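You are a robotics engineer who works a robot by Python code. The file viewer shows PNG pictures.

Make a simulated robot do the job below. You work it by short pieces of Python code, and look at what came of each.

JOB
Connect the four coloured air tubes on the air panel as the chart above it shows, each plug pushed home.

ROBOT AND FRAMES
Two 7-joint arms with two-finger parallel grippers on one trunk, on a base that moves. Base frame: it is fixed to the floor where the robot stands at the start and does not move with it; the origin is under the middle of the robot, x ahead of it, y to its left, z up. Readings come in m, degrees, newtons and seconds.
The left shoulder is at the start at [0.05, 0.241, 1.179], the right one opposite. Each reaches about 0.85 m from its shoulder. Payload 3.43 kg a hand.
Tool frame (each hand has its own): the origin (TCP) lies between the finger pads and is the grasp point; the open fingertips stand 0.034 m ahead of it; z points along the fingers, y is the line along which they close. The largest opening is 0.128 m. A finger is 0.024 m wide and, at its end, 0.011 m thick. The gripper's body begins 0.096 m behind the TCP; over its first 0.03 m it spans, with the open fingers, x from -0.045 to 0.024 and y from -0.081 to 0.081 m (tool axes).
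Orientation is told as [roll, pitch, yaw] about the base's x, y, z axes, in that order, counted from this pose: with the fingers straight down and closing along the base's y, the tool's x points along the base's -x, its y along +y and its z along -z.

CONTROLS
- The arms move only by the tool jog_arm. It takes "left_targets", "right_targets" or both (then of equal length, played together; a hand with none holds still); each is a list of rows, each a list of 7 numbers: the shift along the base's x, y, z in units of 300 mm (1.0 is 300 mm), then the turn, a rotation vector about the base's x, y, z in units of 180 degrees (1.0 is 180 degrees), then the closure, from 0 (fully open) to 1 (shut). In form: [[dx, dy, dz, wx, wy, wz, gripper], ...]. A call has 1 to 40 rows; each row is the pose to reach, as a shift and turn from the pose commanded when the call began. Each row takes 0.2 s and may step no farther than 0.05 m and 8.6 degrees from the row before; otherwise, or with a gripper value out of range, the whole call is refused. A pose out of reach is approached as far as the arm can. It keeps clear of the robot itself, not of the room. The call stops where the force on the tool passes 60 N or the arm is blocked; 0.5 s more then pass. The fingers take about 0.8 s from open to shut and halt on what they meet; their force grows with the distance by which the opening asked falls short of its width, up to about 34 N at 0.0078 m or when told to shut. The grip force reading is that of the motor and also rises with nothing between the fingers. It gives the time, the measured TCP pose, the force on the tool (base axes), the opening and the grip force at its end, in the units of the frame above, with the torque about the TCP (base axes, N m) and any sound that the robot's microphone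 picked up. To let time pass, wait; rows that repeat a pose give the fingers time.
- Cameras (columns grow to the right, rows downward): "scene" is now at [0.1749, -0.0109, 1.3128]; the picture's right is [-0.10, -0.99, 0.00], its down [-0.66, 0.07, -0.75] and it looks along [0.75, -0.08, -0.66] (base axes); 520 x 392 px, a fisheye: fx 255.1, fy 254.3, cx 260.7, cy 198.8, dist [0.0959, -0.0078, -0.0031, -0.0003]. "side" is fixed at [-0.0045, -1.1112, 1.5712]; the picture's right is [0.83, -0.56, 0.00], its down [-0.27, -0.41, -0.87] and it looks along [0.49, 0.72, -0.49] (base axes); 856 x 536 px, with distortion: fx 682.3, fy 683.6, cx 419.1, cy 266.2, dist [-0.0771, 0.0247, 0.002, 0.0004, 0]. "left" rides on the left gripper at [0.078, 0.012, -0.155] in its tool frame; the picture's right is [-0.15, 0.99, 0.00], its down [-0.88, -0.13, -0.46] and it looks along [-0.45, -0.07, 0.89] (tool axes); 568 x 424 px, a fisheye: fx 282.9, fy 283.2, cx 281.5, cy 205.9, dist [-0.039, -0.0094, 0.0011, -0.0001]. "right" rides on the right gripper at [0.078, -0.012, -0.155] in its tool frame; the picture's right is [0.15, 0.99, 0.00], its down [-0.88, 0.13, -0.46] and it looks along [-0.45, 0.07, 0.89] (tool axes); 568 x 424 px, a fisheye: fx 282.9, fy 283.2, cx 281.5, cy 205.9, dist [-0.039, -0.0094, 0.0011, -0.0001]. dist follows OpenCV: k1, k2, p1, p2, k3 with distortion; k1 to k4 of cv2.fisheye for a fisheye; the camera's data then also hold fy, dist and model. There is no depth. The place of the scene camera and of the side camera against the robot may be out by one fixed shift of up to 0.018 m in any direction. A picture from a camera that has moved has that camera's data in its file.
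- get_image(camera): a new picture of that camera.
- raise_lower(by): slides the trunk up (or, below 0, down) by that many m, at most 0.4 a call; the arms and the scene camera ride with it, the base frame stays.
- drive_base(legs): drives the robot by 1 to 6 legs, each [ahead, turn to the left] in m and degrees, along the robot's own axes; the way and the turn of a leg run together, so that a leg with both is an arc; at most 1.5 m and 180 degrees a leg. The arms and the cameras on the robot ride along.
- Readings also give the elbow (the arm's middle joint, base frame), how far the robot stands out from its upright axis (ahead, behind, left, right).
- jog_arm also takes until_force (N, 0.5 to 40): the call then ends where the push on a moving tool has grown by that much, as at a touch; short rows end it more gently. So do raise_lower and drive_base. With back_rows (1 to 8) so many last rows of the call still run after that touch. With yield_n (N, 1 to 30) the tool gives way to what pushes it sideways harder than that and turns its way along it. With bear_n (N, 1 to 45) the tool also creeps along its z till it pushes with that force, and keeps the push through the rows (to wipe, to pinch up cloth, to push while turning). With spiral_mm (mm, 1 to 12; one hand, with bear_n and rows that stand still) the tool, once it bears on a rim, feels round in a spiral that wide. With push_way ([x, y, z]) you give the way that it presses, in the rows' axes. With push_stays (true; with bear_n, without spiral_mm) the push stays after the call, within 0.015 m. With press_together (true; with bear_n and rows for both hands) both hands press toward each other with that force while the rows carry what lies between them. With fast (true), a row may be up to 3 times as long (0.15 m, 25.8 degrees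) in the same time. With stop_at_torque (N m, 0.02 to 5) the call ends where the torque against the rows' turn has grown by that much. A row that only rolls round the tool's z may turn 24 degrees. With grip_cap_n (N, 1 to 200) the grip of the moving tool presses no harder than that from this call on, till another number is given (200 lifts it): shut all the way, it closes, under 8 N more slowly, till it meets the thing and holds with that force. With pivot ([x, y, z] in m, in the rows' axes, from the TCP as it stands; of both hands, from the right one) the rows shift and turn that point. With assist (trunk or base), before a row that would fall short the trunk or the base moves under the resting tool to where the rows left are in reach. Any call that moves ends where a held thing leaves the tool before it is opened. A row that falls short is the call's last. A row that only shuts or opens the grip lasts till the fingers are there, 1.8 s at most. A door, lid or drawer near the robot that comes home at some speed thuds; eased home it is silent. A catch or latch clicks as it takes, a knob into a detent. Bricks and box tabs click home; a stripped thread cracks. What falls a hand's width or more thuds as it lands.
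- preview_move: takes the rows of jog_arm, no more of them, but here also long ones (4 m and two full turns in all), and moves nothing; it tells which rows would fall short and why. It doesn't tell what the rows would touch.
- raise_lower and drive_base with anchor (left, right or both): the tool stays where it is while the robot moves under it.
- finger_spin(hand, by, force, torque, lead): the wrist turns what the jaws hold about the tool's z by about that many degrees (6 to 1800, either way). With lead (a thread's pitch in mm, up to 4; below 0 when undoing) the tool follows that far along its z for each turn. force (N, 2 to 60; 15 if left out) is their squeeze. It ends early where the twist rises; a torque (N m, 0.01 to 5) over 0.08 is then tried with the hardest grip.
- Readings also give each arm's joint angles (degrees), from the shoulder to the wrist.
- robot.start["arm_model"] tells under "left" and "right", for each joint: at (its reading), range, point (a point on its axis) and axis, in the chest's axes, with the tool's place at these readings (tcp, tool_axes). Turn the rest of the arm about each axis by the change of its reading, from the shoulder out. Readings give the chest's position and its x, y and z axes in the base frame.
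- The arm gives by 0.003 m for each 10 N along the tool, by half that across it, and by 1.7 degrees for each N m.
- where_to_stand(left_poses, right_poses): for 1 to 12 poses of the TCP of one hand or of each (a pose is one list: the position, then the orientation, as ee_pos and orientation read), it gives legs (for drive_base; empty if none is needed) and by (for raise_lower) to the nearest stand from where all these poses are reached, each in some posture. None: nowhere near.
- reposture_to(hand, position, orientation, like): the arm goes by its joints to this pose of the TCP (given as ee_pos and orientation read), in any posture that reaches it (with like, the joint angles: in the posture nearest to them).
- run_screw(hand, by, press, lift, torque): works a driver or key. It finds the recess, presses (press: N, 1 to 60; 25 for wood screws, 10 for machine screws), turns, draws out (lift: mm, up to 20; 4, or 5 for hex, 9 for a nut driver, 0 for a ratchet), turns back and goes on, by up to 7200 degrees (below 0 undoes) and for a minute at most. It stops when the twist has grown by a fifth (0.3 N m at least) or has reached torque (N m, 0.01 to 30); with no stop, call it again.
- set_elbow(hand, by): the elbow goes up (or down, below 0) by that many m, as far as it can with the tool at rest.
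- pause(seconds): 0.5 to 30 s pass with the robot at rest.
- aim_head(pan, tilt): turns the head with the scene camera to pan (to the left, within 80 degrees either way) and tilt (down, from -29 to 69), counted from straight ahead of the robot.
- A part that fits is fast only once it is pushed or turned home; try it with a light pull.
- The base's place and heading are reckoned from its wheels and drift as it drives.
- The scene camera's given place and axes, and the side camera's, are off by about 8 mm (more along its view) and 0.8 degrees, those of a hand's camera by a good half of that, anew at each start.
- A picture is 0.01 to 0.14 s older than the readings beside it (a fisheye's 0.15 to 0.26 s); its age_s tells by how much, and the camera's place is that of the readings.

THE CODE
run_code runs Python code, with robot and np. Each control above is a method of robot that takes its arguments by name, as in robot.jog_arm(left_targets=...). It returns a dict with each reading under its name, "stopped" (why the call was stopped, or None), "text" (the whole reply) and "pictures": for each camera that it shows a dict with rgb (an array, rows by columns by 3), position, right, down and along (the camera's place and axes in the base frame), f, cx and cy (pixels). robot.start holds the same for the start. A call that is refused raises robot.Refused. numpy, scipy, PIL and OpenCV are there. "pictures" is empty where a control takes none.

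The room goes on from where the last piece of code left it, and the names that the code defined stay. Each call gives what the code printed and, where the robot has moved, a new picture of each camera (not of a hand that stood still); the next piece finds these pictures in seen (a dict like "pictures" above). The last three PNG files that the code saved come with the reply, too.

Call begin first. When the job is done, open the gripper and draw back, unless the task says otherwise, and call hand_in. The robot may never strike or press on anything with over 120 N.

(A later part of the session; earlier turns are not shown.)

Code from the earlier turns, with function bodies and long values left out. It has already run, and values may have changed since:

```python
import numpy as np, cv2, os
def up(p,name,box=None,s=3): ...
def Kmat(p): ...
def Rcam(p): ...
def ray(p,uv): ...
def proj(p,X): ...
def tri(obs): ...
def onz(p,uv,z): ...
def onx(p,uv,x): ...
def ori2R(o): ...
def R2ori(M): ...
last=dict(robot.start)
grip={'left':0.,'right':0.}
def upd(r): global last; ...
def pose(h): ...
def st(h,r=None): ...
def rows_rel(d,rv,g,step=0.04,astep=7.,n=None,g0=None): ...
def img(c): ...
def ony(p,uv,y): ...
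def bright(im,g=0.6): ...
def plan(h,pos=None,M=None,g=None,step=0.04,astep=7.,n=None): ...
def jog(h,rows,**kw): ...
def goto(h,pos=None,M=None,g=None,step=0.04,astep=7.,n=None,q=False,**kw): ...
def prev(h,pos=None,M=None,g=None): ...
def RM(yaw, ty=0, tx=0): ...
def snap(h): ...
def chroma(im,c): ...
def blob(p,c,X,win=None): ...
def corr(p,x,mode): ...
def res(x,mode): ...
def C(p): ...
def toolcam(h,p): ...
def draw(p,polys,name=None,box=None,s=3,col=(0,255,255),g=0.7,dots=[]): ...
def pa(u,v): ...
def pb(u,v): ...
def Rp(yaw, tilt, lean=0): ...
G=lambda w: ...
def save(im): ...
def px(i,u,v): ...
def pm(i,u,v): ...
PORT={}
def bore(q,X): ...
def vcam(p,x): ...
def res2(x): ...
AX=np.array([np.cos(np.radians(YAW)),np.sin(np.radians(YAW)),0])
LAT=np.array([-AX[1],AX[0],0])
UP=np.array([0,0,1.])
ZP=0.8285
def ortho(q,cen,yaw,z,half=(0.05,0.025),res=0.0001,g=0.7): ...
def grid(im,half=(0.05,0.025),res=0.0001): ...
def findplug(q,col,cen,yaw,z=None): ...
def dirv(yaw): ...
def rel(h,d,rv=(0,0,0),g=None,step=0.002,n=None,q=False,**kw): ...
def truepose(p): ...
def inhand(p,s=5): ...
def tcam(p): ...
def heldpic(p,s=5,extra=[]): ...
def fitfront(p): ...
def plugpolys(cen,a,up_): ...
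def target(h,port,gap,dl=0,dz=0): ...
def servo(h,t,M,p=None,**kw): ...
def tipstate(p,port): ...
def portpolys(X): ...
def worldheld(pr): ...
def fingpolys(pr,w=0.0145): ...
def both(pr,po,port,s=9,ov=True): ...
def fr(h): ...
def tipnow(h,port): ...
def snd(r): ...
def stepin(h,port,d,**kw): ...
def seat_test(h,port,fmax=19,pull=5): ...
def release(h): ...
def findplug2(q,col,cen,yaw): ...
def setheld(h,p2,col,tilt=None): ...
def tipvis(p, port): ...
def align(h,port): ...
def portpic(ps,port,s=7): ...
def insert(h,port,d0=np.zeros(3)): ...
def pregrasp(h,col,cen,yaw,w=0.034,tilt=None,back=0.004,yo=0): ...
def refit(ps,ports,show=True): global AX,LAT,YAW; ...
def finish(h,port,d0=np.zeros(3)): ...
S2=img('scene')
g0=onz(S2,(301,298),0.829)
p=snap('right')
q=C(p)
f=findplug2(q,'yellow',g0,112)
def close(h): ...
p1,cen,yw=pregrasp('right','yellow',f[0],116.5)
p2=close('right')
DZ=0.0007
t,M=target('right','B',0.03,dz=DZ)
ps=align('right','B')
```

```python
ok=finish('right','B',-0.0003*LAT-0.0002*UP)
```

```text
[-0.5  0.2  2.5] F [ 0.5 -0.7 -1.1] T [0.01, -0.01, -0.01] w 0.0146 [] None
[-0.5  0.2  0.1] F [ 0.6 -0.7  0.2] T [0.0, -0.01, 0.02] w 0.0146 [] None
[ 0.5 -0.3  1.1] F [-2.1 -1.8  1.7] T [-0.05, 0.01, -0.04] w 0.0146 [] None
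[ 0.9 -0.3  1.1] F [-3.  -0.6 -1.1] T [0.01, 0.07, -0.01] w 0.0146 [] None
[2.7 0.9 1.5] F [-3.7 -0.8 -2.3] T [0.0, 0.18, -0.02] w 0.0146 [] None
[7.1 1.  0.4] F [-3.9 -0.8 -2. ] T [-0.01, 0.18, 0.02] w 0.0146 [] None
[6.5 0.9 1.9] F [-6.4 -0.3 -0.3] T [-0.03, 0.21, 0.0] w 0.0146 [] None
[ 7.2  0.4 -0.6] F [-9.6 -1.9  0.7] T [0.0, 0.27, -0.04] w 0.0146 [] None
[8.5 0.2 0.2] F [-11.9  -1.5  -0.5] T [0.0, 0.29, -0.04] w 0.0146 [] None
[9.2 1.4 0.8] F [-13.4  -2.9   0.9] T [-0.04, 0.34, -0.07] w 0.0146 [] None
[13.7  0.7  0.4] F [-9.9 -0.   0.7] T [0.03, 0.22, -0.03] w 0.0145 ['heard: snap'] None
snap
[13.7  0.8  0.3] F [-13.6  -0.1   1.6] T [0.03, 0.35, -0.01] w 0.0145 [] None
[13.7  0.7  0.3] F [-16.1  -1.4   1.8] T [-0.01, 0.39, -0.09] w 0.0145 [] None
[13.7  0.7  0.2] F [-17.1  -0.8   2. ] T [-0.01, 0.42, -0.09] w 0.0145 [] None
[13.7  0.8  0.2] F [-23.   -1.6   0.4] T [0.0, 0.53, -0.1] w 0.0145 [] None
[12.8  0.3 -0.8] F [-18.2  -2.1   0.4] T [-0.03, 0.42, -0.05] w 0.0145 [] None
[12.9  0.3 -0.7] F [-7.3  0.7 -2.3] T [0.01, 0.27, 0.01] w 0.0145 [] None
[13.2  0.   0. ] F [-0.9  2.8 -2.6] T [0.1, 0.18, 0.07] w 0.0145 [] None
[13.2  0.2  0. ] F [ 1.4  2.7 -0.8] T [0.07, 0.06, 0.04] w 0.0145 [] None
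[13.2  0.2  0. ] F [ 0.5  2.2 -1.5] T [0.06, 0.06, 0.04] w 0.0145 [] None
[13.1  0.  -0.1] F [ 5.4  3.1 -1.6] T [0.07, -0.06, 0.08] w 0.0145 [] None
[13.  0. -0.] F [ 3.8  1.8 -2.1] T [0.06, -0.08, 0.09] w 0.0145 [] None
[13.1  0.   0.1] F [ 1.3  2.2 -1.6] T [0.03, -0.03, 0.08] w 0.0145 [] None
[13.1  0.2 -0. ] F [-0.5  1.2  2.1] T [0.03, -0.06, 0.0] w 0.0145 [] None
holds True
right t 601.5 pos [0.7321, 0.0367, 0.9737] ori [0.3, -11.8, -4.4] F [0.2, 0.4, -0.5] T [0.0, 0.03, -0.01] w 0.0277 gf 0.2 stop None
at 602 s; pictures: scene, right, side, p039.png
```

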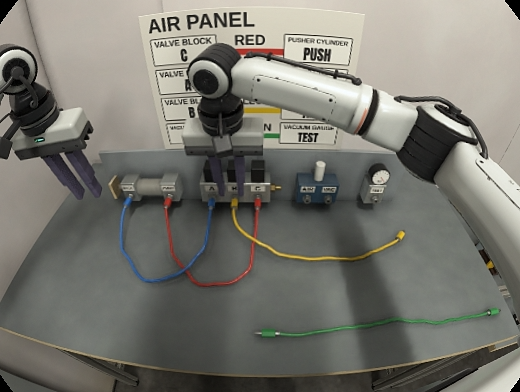

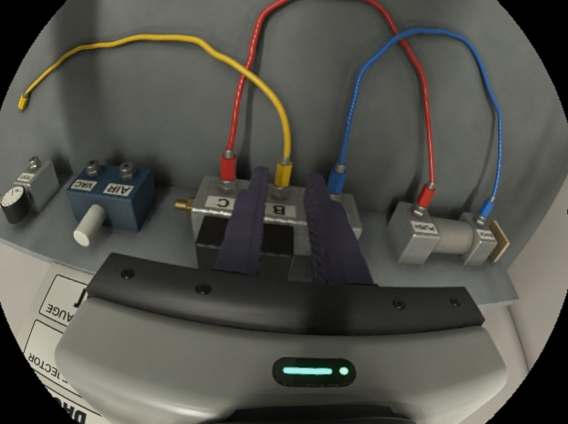

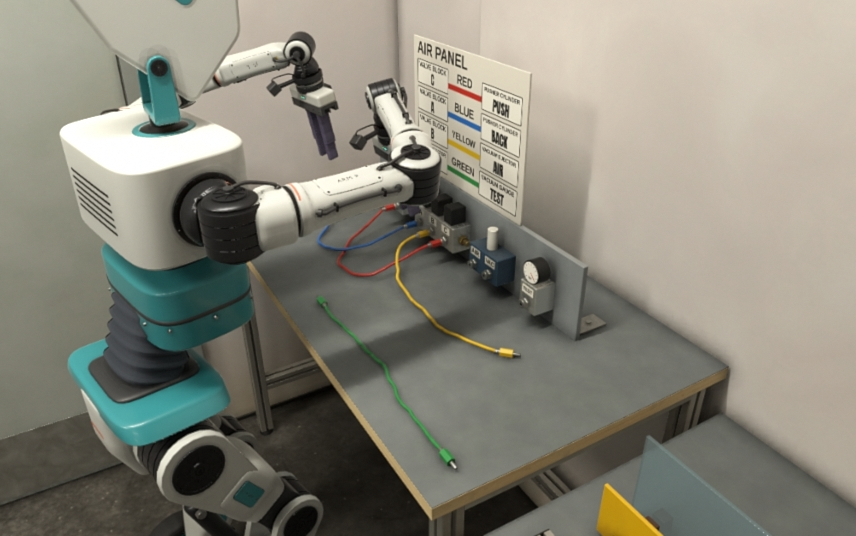

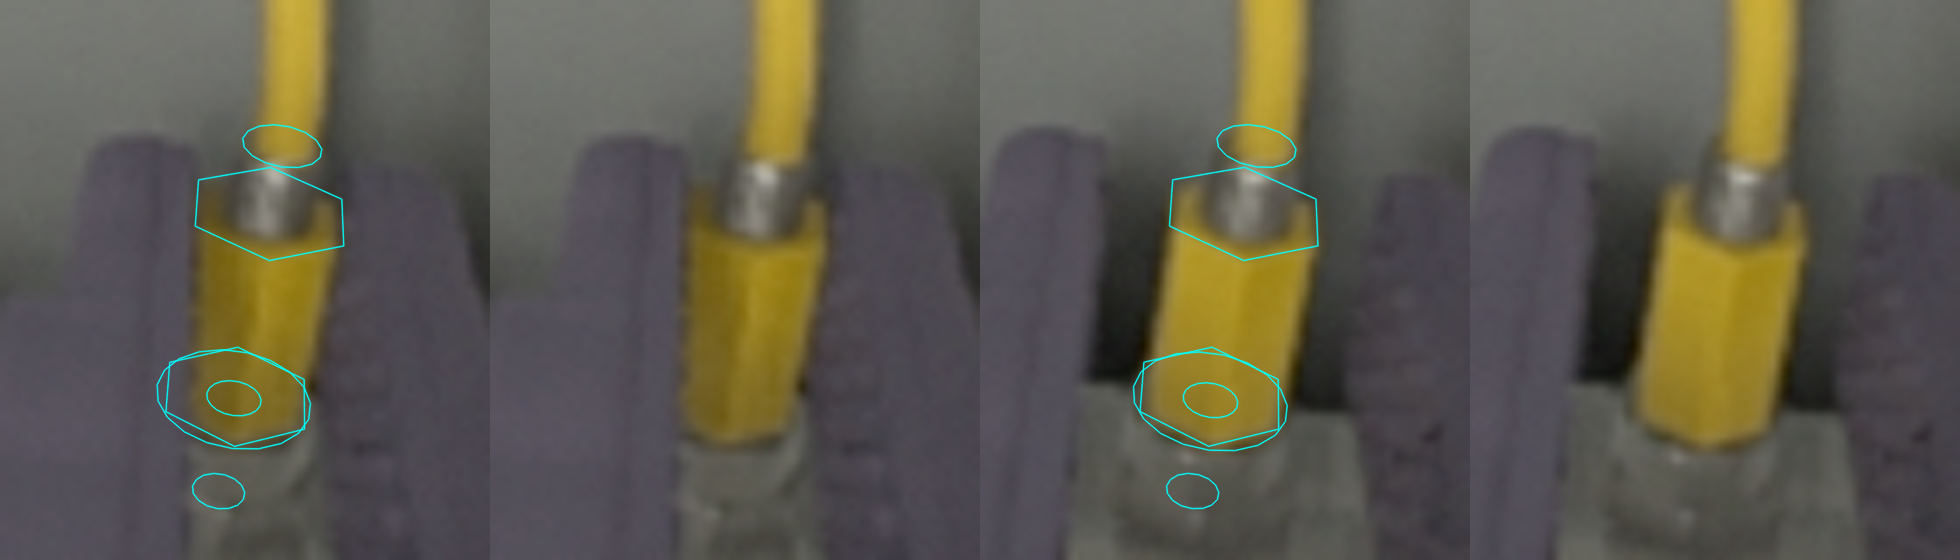

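```python
sv=[]
goto('right',[0.70,-0.16,0.96],Rp(-4,30),g=0.0,step=0.03); sv.append(snap('right'))
goto('right',[0.69,-0.27,0.95],Rp(-10,15),step=0.03); sv.append(snap('right'))
newP,dth=refit(sv,['AIR','VAC','TEST'])
for n in('AIR','VAC','TEST'): print(n,(newP[n]-PORT[n])*1000); PORT[n]=newP[n]
S2=img('scene'); g0=onz(seen['scene'],(400,235),0.829); print(g0)
goto('right',[0.655,-0.35,0.94],Rp(-50,12),g=G(0.045),step=0.03,astep=6); print(last['right_joint angles'],last['right_elbow'])
p=snap('right'); q=C(p); f=findplug2(q,'yellow',g0,-50); print(f)
if f: save(grid(ortho(q,f[0],f[1],ZP)[0]))
```

```text
right t 603.4 pos [0.6986, -0.1599, 0.9588] ori [-0.3, -30.2, -3.5] F [-0.1, 0.2, -1.8] T [-0.01, -0.02, -0.04] w 0.1279 gf 0.1 stop None
right t 605.2 pos [0.6927, -0.2702, 0.9496] ori [0.3, -15.2, -10.1] F [-1.4, -0.4, -0.3] T [-0.02, 0.03, 0.04] w 0.1279 gf 0.1 stop None
shift mm [-1.4257 -0.1553] deg -0.08504884100519594 res [ 0.6 -0.1  0.4 -0.3  0.2 -0.1 -0.7  0.1 -0.7  0.3 -0.1]
AIR [-1.6828 -0.136   0.    ]
VAC [-1.7598 -0.1302  0.    ]
TEST [-1.9434 -0.1164  0.    ]
[ 0.6957 -0.3602  0.829 ]
right t 607.5 pos [0.6529, -0.3489, 0.9411] ori [-0.3, -11.7, -49.8] F [0.7, 0.7, 0.4] T [0.02, -0.02, 0.02] w 0.0451 gf 0.1 stop None
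[82.5, 75.5, -77.7, 112.5, 78.4, -96.4, 93.9] [0.4006, -0.5122, 1.1436]
(array([ 0.6769, -0.368 ,  0.8295]), np.float64(-49.08186913090919), array([0.0253, 0.0155]))
at 608 s; pictures: scene, right, side, p040.png, p041.png
```

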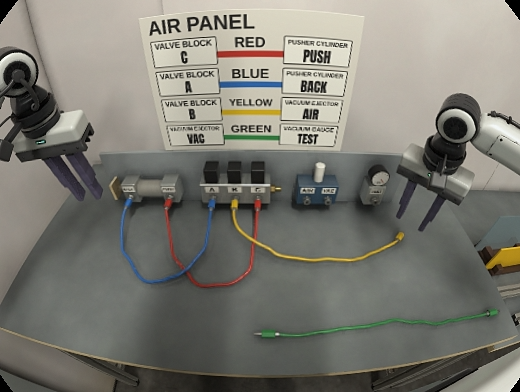

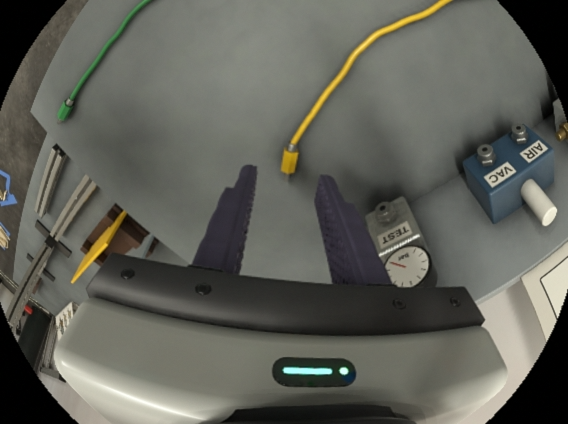

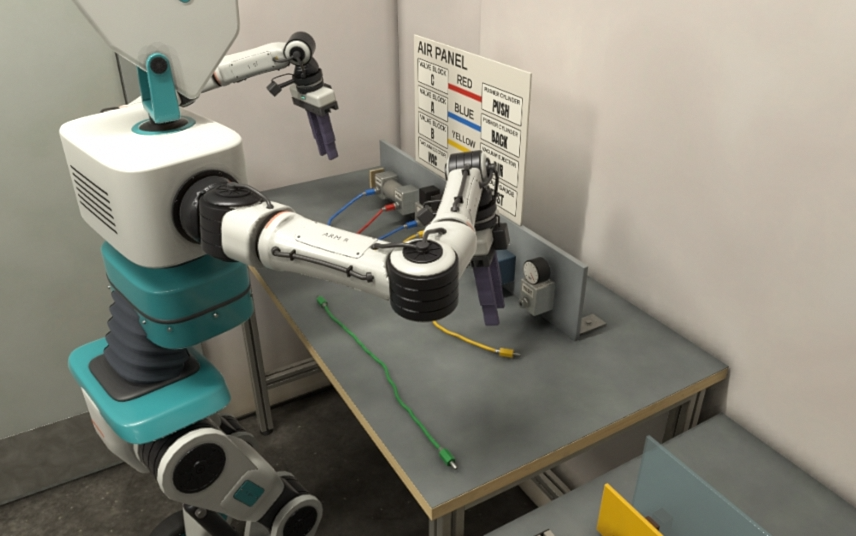

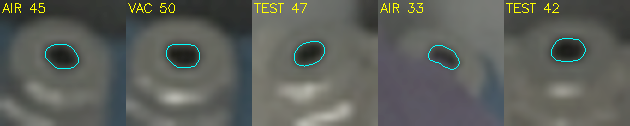

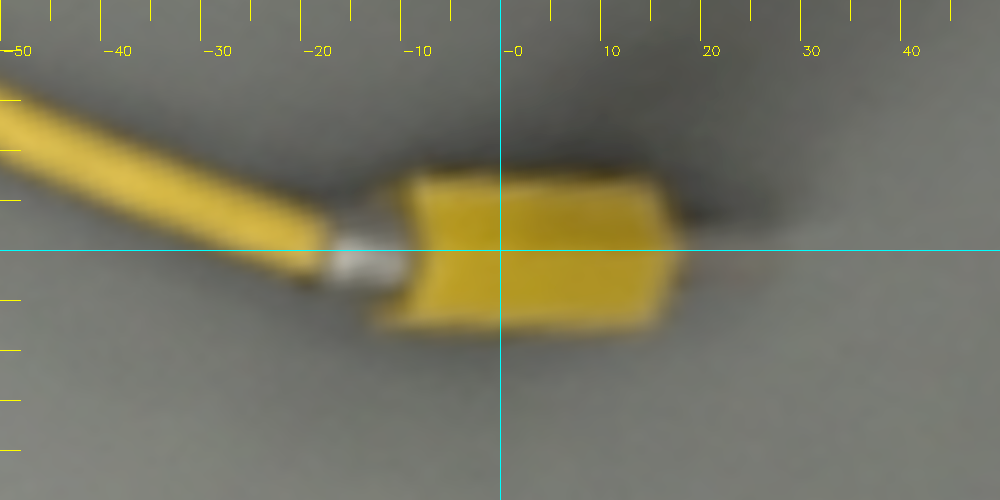

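```python
p1,cen,yw=pregrasp('right','yellow',f[0],f[1],back=0.0035); print(last['right_elbow'])
p2=close('right'); setheld('right',p2,'yellow'); print('rise during closing',(truepose(p2)[0]-truepose(p1)[0])*1000)
save(np.hstack([inhand(p1),inhand(p2),heldpic(p2)]))
```

```text
right t 609.4 pos [0.6715, -0.3624, 0.8859] ori [0.0, -12.0, -49.0] F [0.1, -0.4, -0.4] T [0.01, -0.01, -0.02] w 0.0337 gf 0.0 stop None
[76.1, 74.6, -80.5, 107.6, 73.3, -87.5, 91.0]
plug (array([ 0.6768, -0.3684,  0.8295]), np.float64(-49.49281761060211), array([0.0248, 0.0155]))
right t 611.4 pos [0.6703, -0.361, 0.8628] ori [0.0, -12.0, -49.7] F [-0.5, 0.2, 0.6] T [0.0, -0.03, -0.03] w 0.0337 gf 0.2 stop None
right t 615.1 pos [0.6703, -0.3585, 0.8571] ori [0.0, -12.0, -49.7] F [-0.5, 0.8, 0.3] T [0.0, 0.0, 0.05] w 0.0337 gf 0.1 stop stopped in row 16 (right hand): the force on the tool changed by as much as was asked; the commanded pose now lies on the row's line, as far along as the tool got
touch z [ 0.6707 -0.359   0.8566] [-0.3, -0.4, 0.1]
[0.408, -0.5047, 1.124]
right t 617.9 pos [0.6707, -0.3585, 0.8563] ori [0.1, -12.1, -49.7] F [-0.1, -0.3, 0.0] T [0.02, 0.01, -0.02] w 0.0149 gf 30.1 stop None
front shift mm [3.4 2.8 3.2]
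held centre [-5.0212  0.65   29.1325] face ahead of finger edge mm 4.758928892572536
rise during closing [-0.6647 -0.2637  0.0005]
at 618 s; pictures: scene, right, side, p042.png
```

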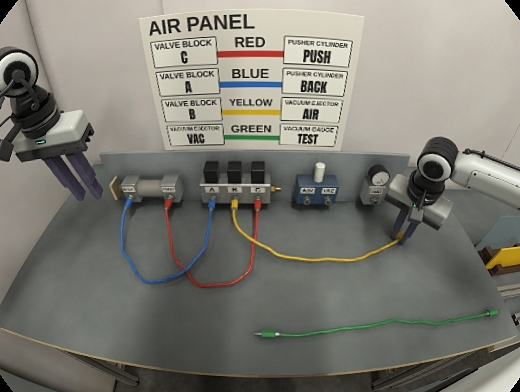

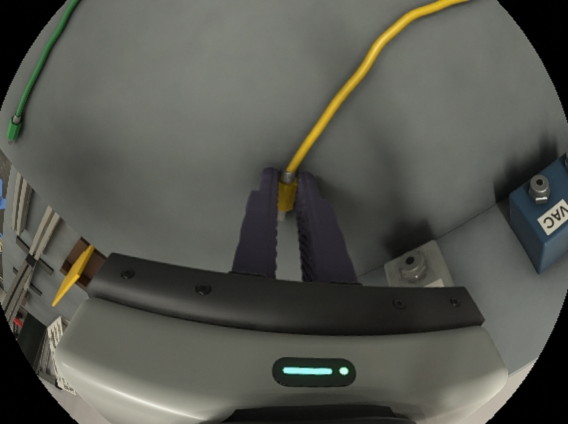

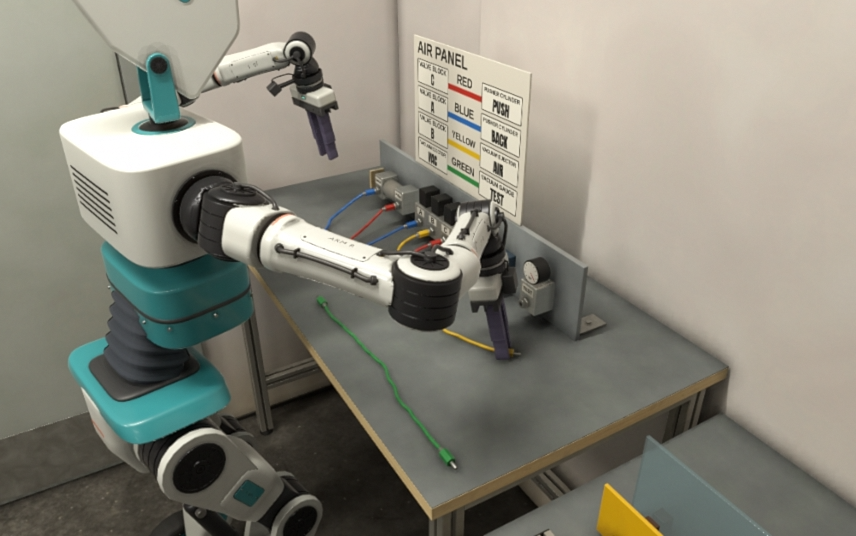

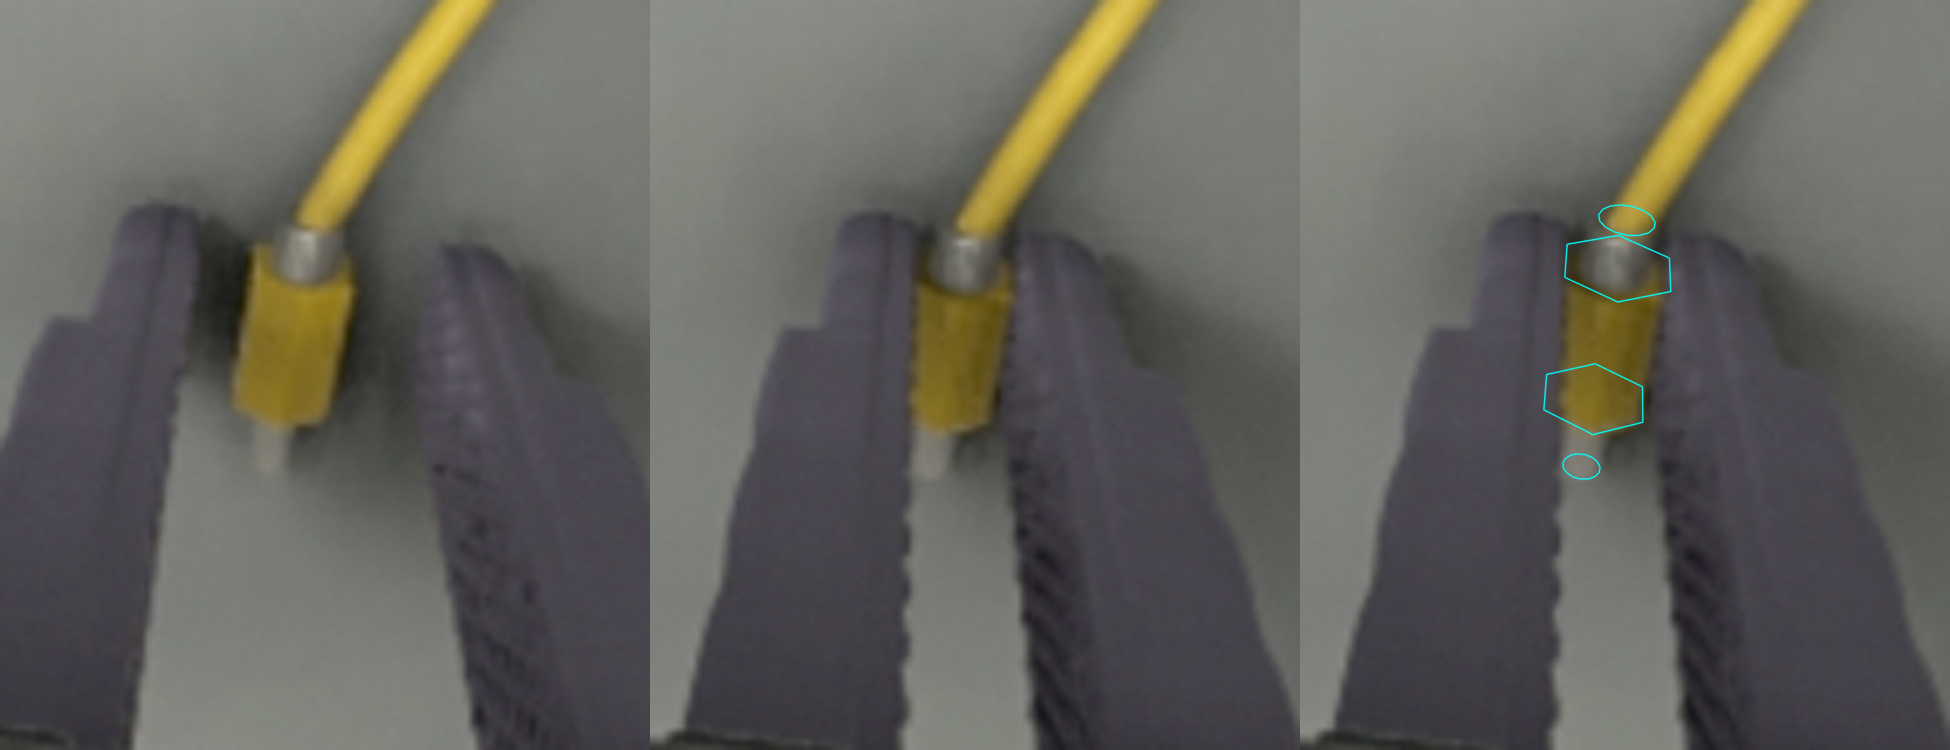

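```python
t,M=target('right','AIR',0.03,dz=DZ); print(t)
goto('right',[0.665,-0.345,0.915],step=0.012)
goto('right',[0.68,-0.24,0.925],Rp(-25,12),step=0.012,astep=4)
goto('right',t+[-0.01,0,0.005],M,step=0.012,astep=4)
goto('right',t,M,step=0.006); print(last['right_joint angles'])
ps=align('right','AIR'); save(portpic(ps,'AIR'))
```

```text
[ 0.7028 -0.136   0.9037]
right t 620.1 pos [0.6636, -0.3489, 0.9142] ori [0.1, -12.1, -49.7] F [0.2, -0.1, -0.2] T [0.01, 0.01, -0.02] w 0.0149 gf 30.3 stop None
right t 622.5 pos [0.6835, -0.2378, 0.9241] ori [-0.2, -12.0, -24.7] F [0.3, -0.1, -0.4] T [0.01, 0.03, 0.0] w 0.0148 gf 30.2 stop None
right t 624.8 pos [0.6891, -0.1342, 0.9101] ori [0.4, -12.1, -4.7] F [0.1, 0.0, 0.3] T [0.0, 0.01, 0.0] w 0.0148 gf 30.1 stop None
right t 625.8 pos [0.7039, -0.1378, 0.9029] ori [0.0, -11.8, -4.1] F [0.3, -0.1, -0.7] T [-0.03, 0.0, 0.01] w 0.0148 gf 30.3 stop None
[78.7, 44.6, -79.5, 103.6, 71.6, -90.5, 70.3]
  by pose [-16.   -0.    2.4] camera correction [-0.3 -1.2 -0.4] contrast 37
  by pose [-8.3  0.3  0.7] camera correction [ 0.1 -0.6  0. ] contrast 38
  final by pose [-5.1  2.6  1. ] [-0.1, -12.3, -4.3]
at 631 s; pictures: scene, right, side, p043.png
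```

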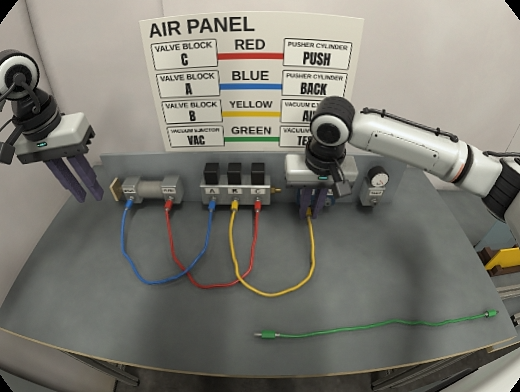

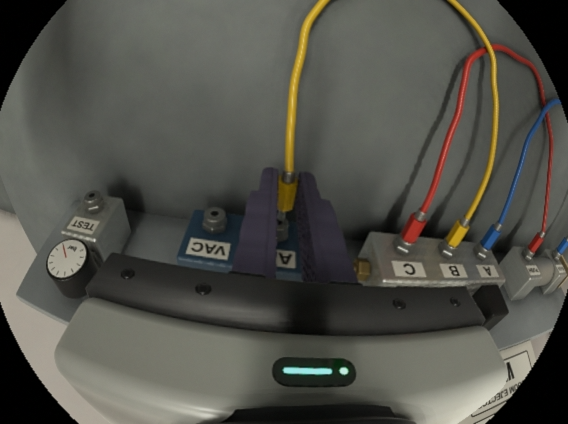

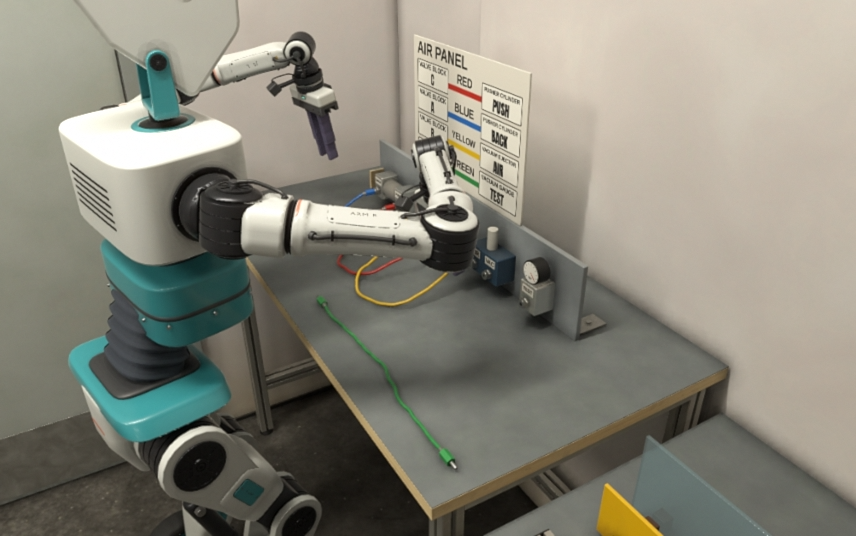

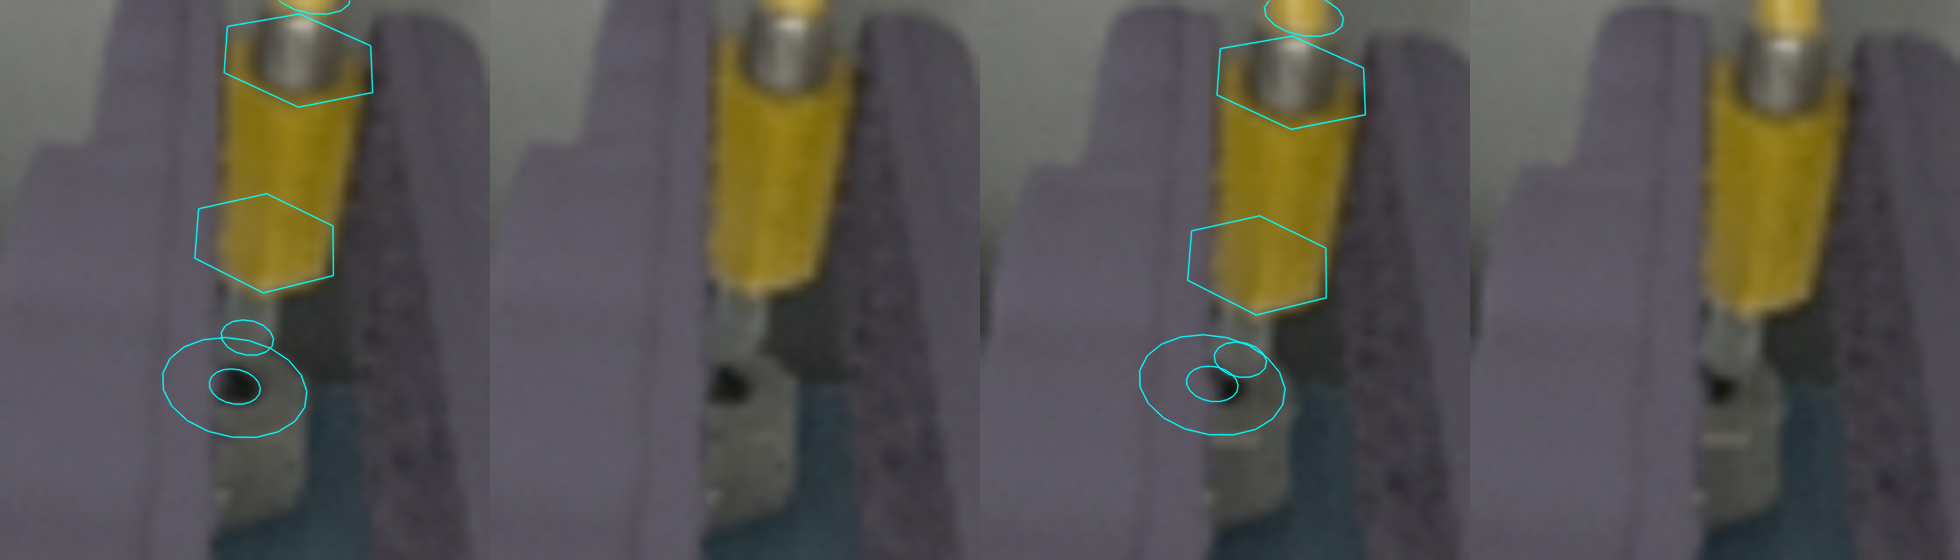

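```python
rel('right',-0.0015*LAT+0.001*AX,step=0.001); p=snap('right'); print(tipstate(p,'AIR')); save(portpic([p],'AIR'))
```

```text
right t 631.7 pos [0.7288, -0.1379, 0.9033] ori [-0.1, -12.4, -4.2] F [-0.6, -0.1, -0.4] T [0.0, -0.01, 0.02] w 0.0148 gf 30.0 stop None
[-3.9433 -0.0472  0.4717]
at 632 s; pictures: scene, side, p044.png
```

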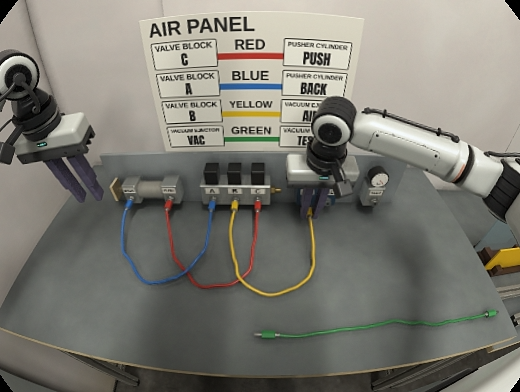

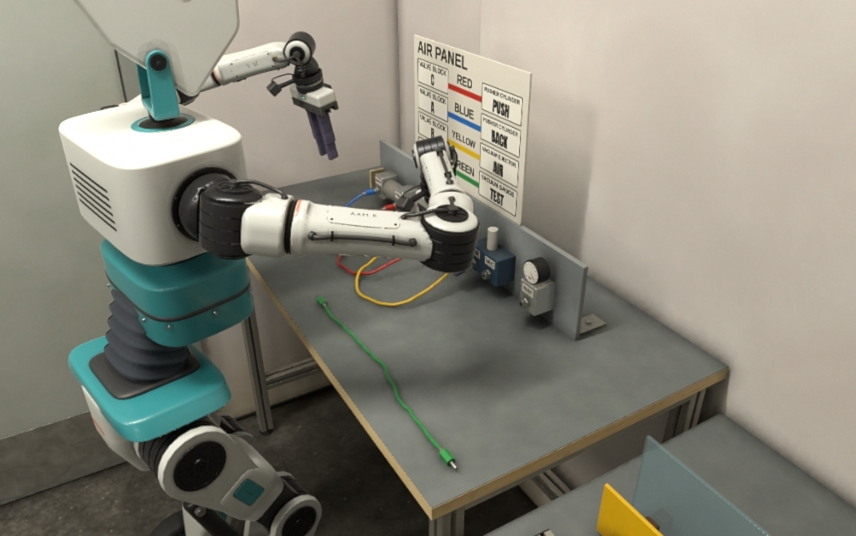

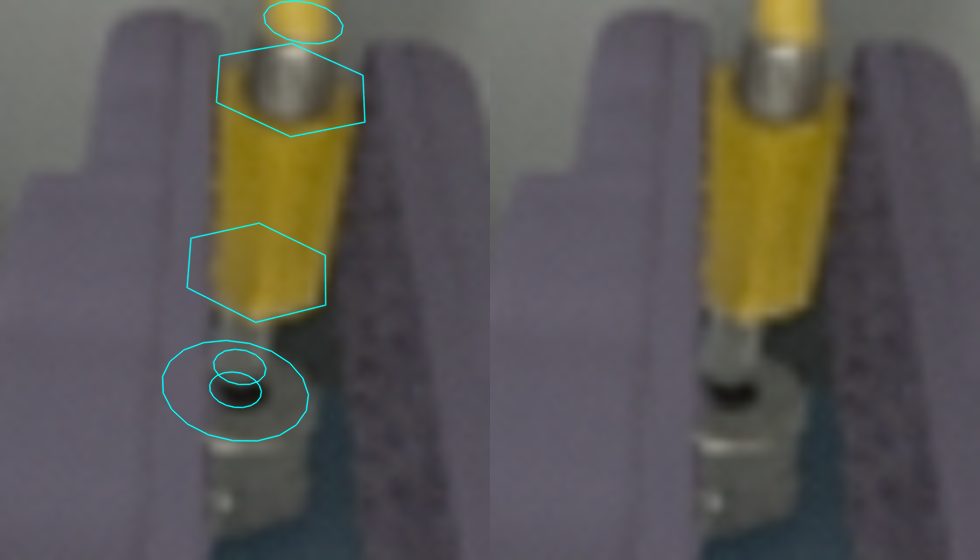

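```python
ok=finish('right','AIR',0.0002*LAT+0.0002*UP)
```

```text
[0.1 1.6 0.2] F [-0.1 -0.5  1.2] T [-0.01, 0.01, 0.02] w 0.0148 [] None
[1.3 1.1 1.2] F [-1.9 -1.2  0.8] T [-0.04, 0.01, -0.04] w 0.0148 [] None
[3.5 0.8 1.3] F [-3.4 -0.4 -0.4] T [-0.03, 0.09, 0.02] w 0.0148 [] None
[ 2.7 -0.8  1.1] F [-5.1  0.   0.4] T [0.01, 0.08, 0.06] w 0.0148 [] None
[5.5 0.  1.4] F [-3.1 -0.9  0.1] T [0.03, 0.09, 0.0] w 0.0148 [] None
[7.7 0.7 0.6] F [-6.1 -1.   1.5] T [-0.02, 0.14, -0.05] w 0.0148 [] None
[7.  1.1 1.4] F [-8.8  0.5  1.1] T [-0.01, 0.21, 0.0] w 0.0148 [] None
[7.1 0.7 2. ] F [-9.4 -0.5  0.2] T [-0.03, 0.24, -0.05] w 0.0148 [] None
[7.9 0.3 1. ] F [-12.   -3.1   1.9] T [-0.05, 0.26, -0.1] w 0.0148 [] None
[12.5  1.   1.8] F [-9.5 -0.7 -0.4] T [0.03, 0.28, 0.0] w 0.0148 ['heard: snap'] None
snap
[12.6  1.1  1.7] F [-14.9  -1.5   1.5] T [0.01, 0.33, -0.03] w 0.0148 [] None
[12.7  1.2  1.8] F [-16.9  -0.1   1.6] T [0.04, 0.34, -0.07] w 0.0148 [] None
[12.7  1.2  1.7] F [-20.9  -0.5   2.9] T [-0.01, 0.41, -0.09] w 0.0148 [] None
[12.6  1.1  1.7] F [-11.4  -0.5  -0.3] T [0.0, 0.33, -0.05] w 0.0148 [] None
[12.7  1.1  1.8] F [-3.8  1.6 -3.3] T [0.04, 0.16, 0.03] w 0.0148 [] None
[12.7  1.   1.8] F [-1.3  1.1 -2.9] T [0.04, 0.12, 0.02] w 0.0148 [] None
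[12.7  1.1  1.9] F [1.7 0.7 0.9] T [0.06, -0.05, 0.04] w 0.0148 [] None
[12.5  0.4  0.9] F [ 6.   1.9 -1.3] T [0.05, -0.12, 0.05] w 0.0148 [] None
[12.5  0.5  0.8] F [ 3.3  2.6 -1.6] T [0.05, -0.03, 0.1] w 0.0148 [] None
[12.5  0.4  0.8] F [-2.4  0.  -0.9] T [0.06, 0.05, 0.01] w 0.0148 [] None
holds True
right t 658.9 pos [0.719, -0.1373, 0.9754] ori [-0.1, -12.1, -4.3] F [-1.1, -0.3, 0.7] T [0.01, -0.01, -0.02] w 0.0277 gf 0.2 stop None
at 659 s; pictures: scene, right, side, p045.png
```

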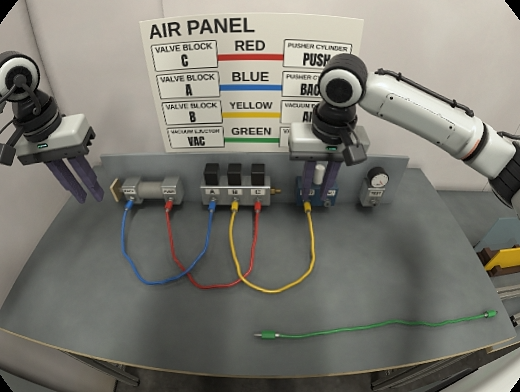

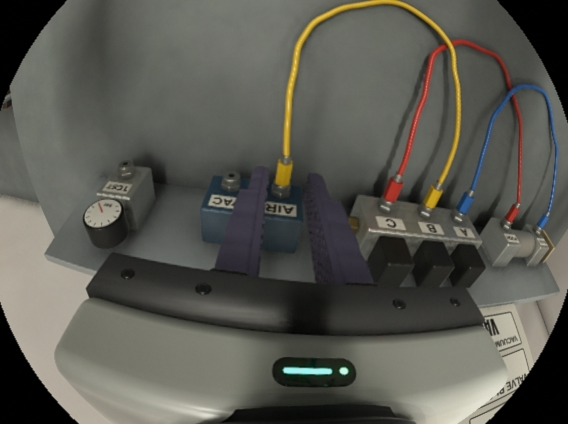

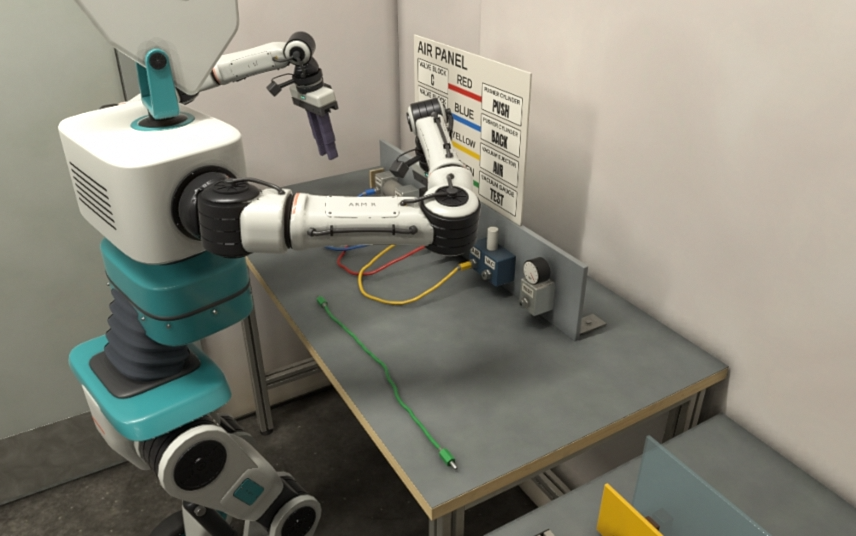

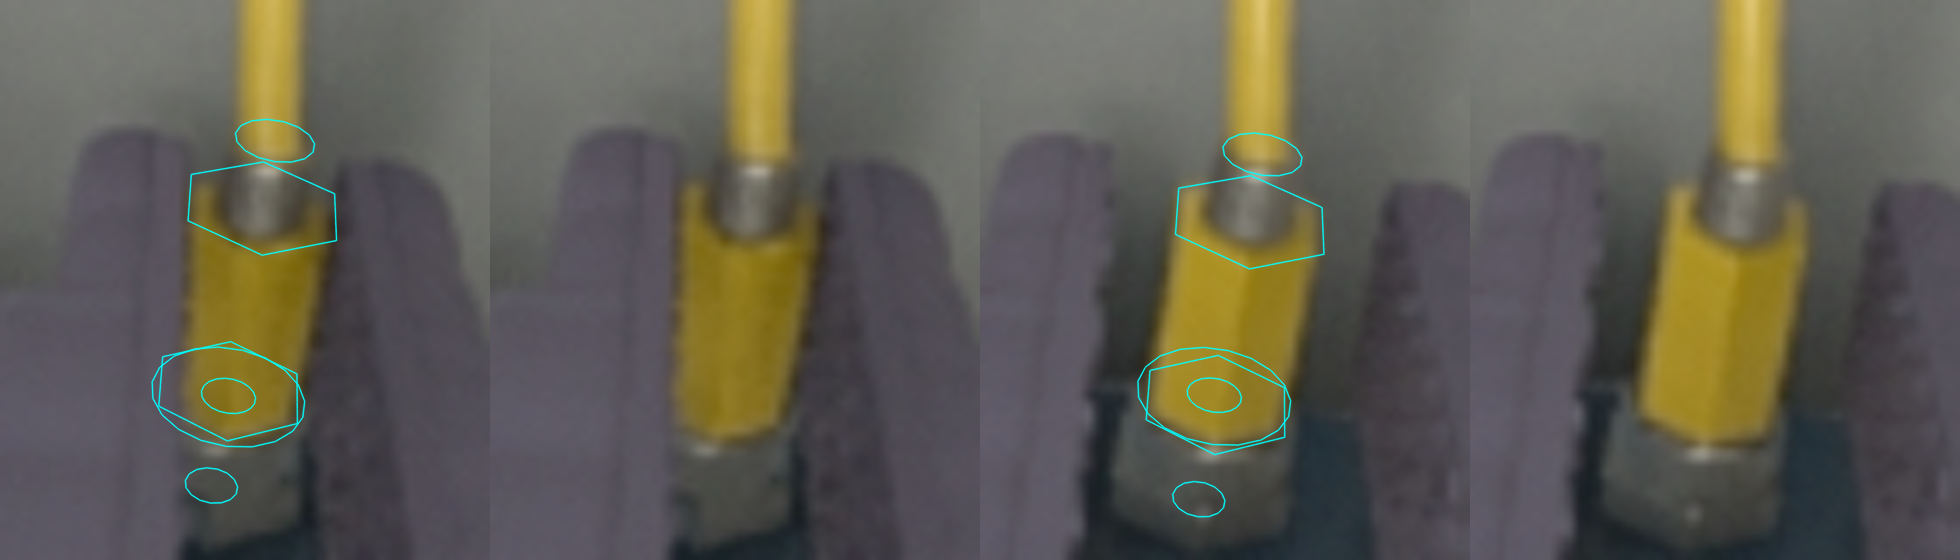

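```python
goto('right',[0.68,-0.23,0.97],Rp(-4,25),g=0.0,step=0.03)
r=upd(robot.drive_base(legs=[[0,-17]],anchor='both')); st('right');st('left'); print(last['robot x, y, heading'],last['left_elbow'],last['right_joint angles'])
upd(robot.aim_head(pan=0,tilt=42))
sv=[snap('right')]
goto('right',[0.70,-0.25,0.94],Rp(-4,40),step=0.03); sv.append(snap('right'))
goto('right',[0.70,-0.22,0.95],Rp(5,15),step=0.03); sv.append(snap('right'))
save(np.vstack([draw(C(p),sum([portpolys(PORT[n]) for n in('VAC','TEST')],[]),None,(120,130,440,280),3.4) for p in sv]))
```

```text
right t 660.1 pos [0.6779, -0.2288, 0.9692] ori [0.3, -24.9, -4.3] F [0.5, -0.1, -0.5] T [0.01, 0.02, -0.02] w 0.1278 gf 0.0 stop None
right t 663.3 pos [0.6795, -0.2268, 0.9681] ori [-0.1, -25.1, -3.7] F [0.4, 0.3, 1.0] T [-0.04, 0.01, -0.01] w 0.1278 gf 0.0 stop None
left t 663.3 pos [0.6791, 0.3128, 1.0313] ori [0.2, -11.7, 5.0] F [-0.8, 0.4, -0.3] T [-0.01, -0.04, 0.02] w 0.0279 gf 0.1 stop None
[0.1761, -0.0019, -8.2] [0.4202, 0.4985, 1.1731] [83.3, 39.6, -77.4, 107.7, 65.4, -87.7, 61.4]
right t 666.0 pos [0.6988, -0.249, 0.9425] ori [0.1, -39.9, -3.9] F [0.3, 0.3, 0.1] T [-0.02, 0.01, -0.03] w 0.1278 gf 0.1 stop None
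right t 667.8 pos [0.7012, -0.2194, 0.9474] ori [-0.3, -15.1, 5.0] F [0.0, 0.2, -0.4] T [0.01, 0.01, 0.01] w 0.1278 gf 0.1 stop None
at 668 s; pictures: scene, right, side, p046.png
```

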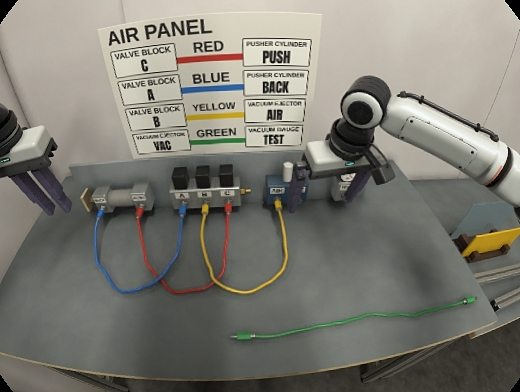

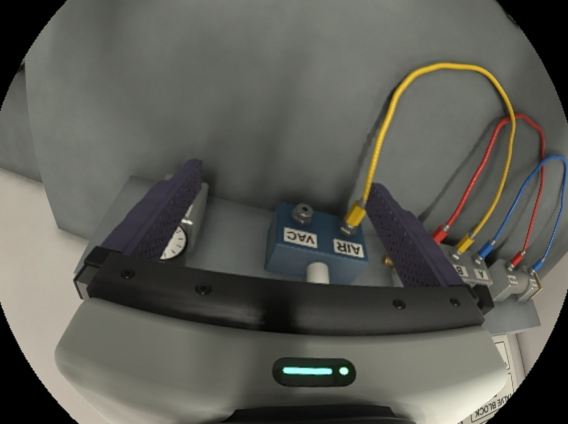

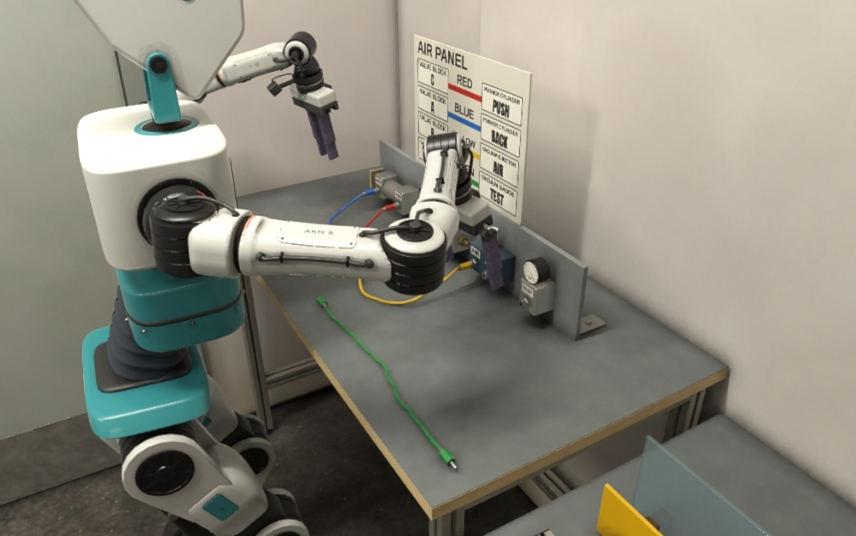

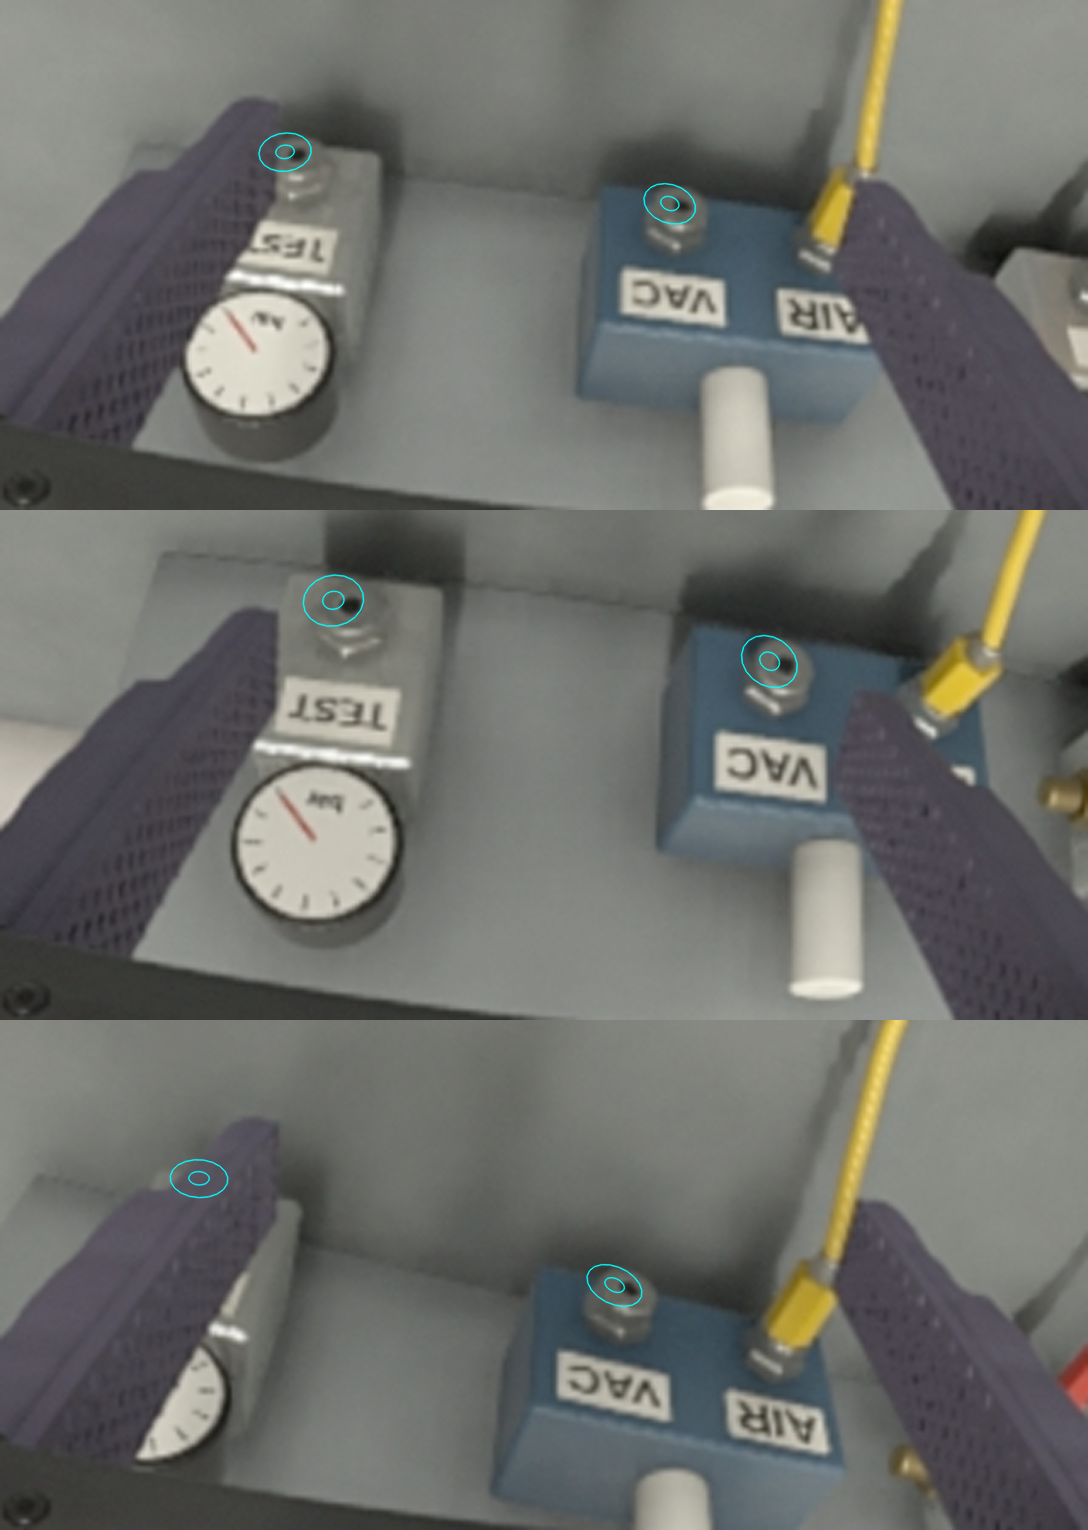

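```python
for n in PORT: PORT[n]=PORT[n]+0.004*LAT
newP,dth=refit(sv,['VAC','TEST'])
for n in('VAC','TEST'): print(n,(newP[n]-PORT[n])*1000)
PORT.update(newP)
goto('right',[0.62,-0.16,0.99],Rp(30,12),g=G(0.045),step=0.03,astep=6,q=True)
prev('right',[0.483,-0.03,0.855],Rp(85,12))
goto('right',[0.483,-0.03,0.94],Rp(85,12),step=0.03,astep=6); print(last['right_joint angles'],last['right_elbow'])
p=snap('right'); q=C(p); f=findplug2(q,'green',[0.483,-0.02],85); print(f)
if f: save(grid(ortho(q,f[0],f[1],ZP)[0]))
```

```text
shift mm [-0.1002  0.6802] deg 0.1699041513465061 res [ 0.5  0.1  0.4  0.1 -0.4 -0.2 -0.3 -0.6 -0.   0.3  0.3]
VAC [0.5679 0.6263 0.    ]
TEST [0.9346 0.5989 0.    ]
every row is in reach
right t 672.3 pos [0.4825, -0.0322, 0.9391] ori [-0.1, -11.9, 85.1] F [-0.6, 0.6, -0.4] T [0.01, -0.02, 0.0] w 0.045 gf 0.0 stop None
[82.9, 19.9, -80.1, 121.4, 86.6, -88.0, 7.3] [0.4713, -0.3772, 1.1191]
(array([ 0.4811, -0.0216,  0.8295]), np.float64(85.53327598868992), array([0.0238, 0.0145]))
at 673 s; pictures: scene, right, side, p047.png, p048.png
```

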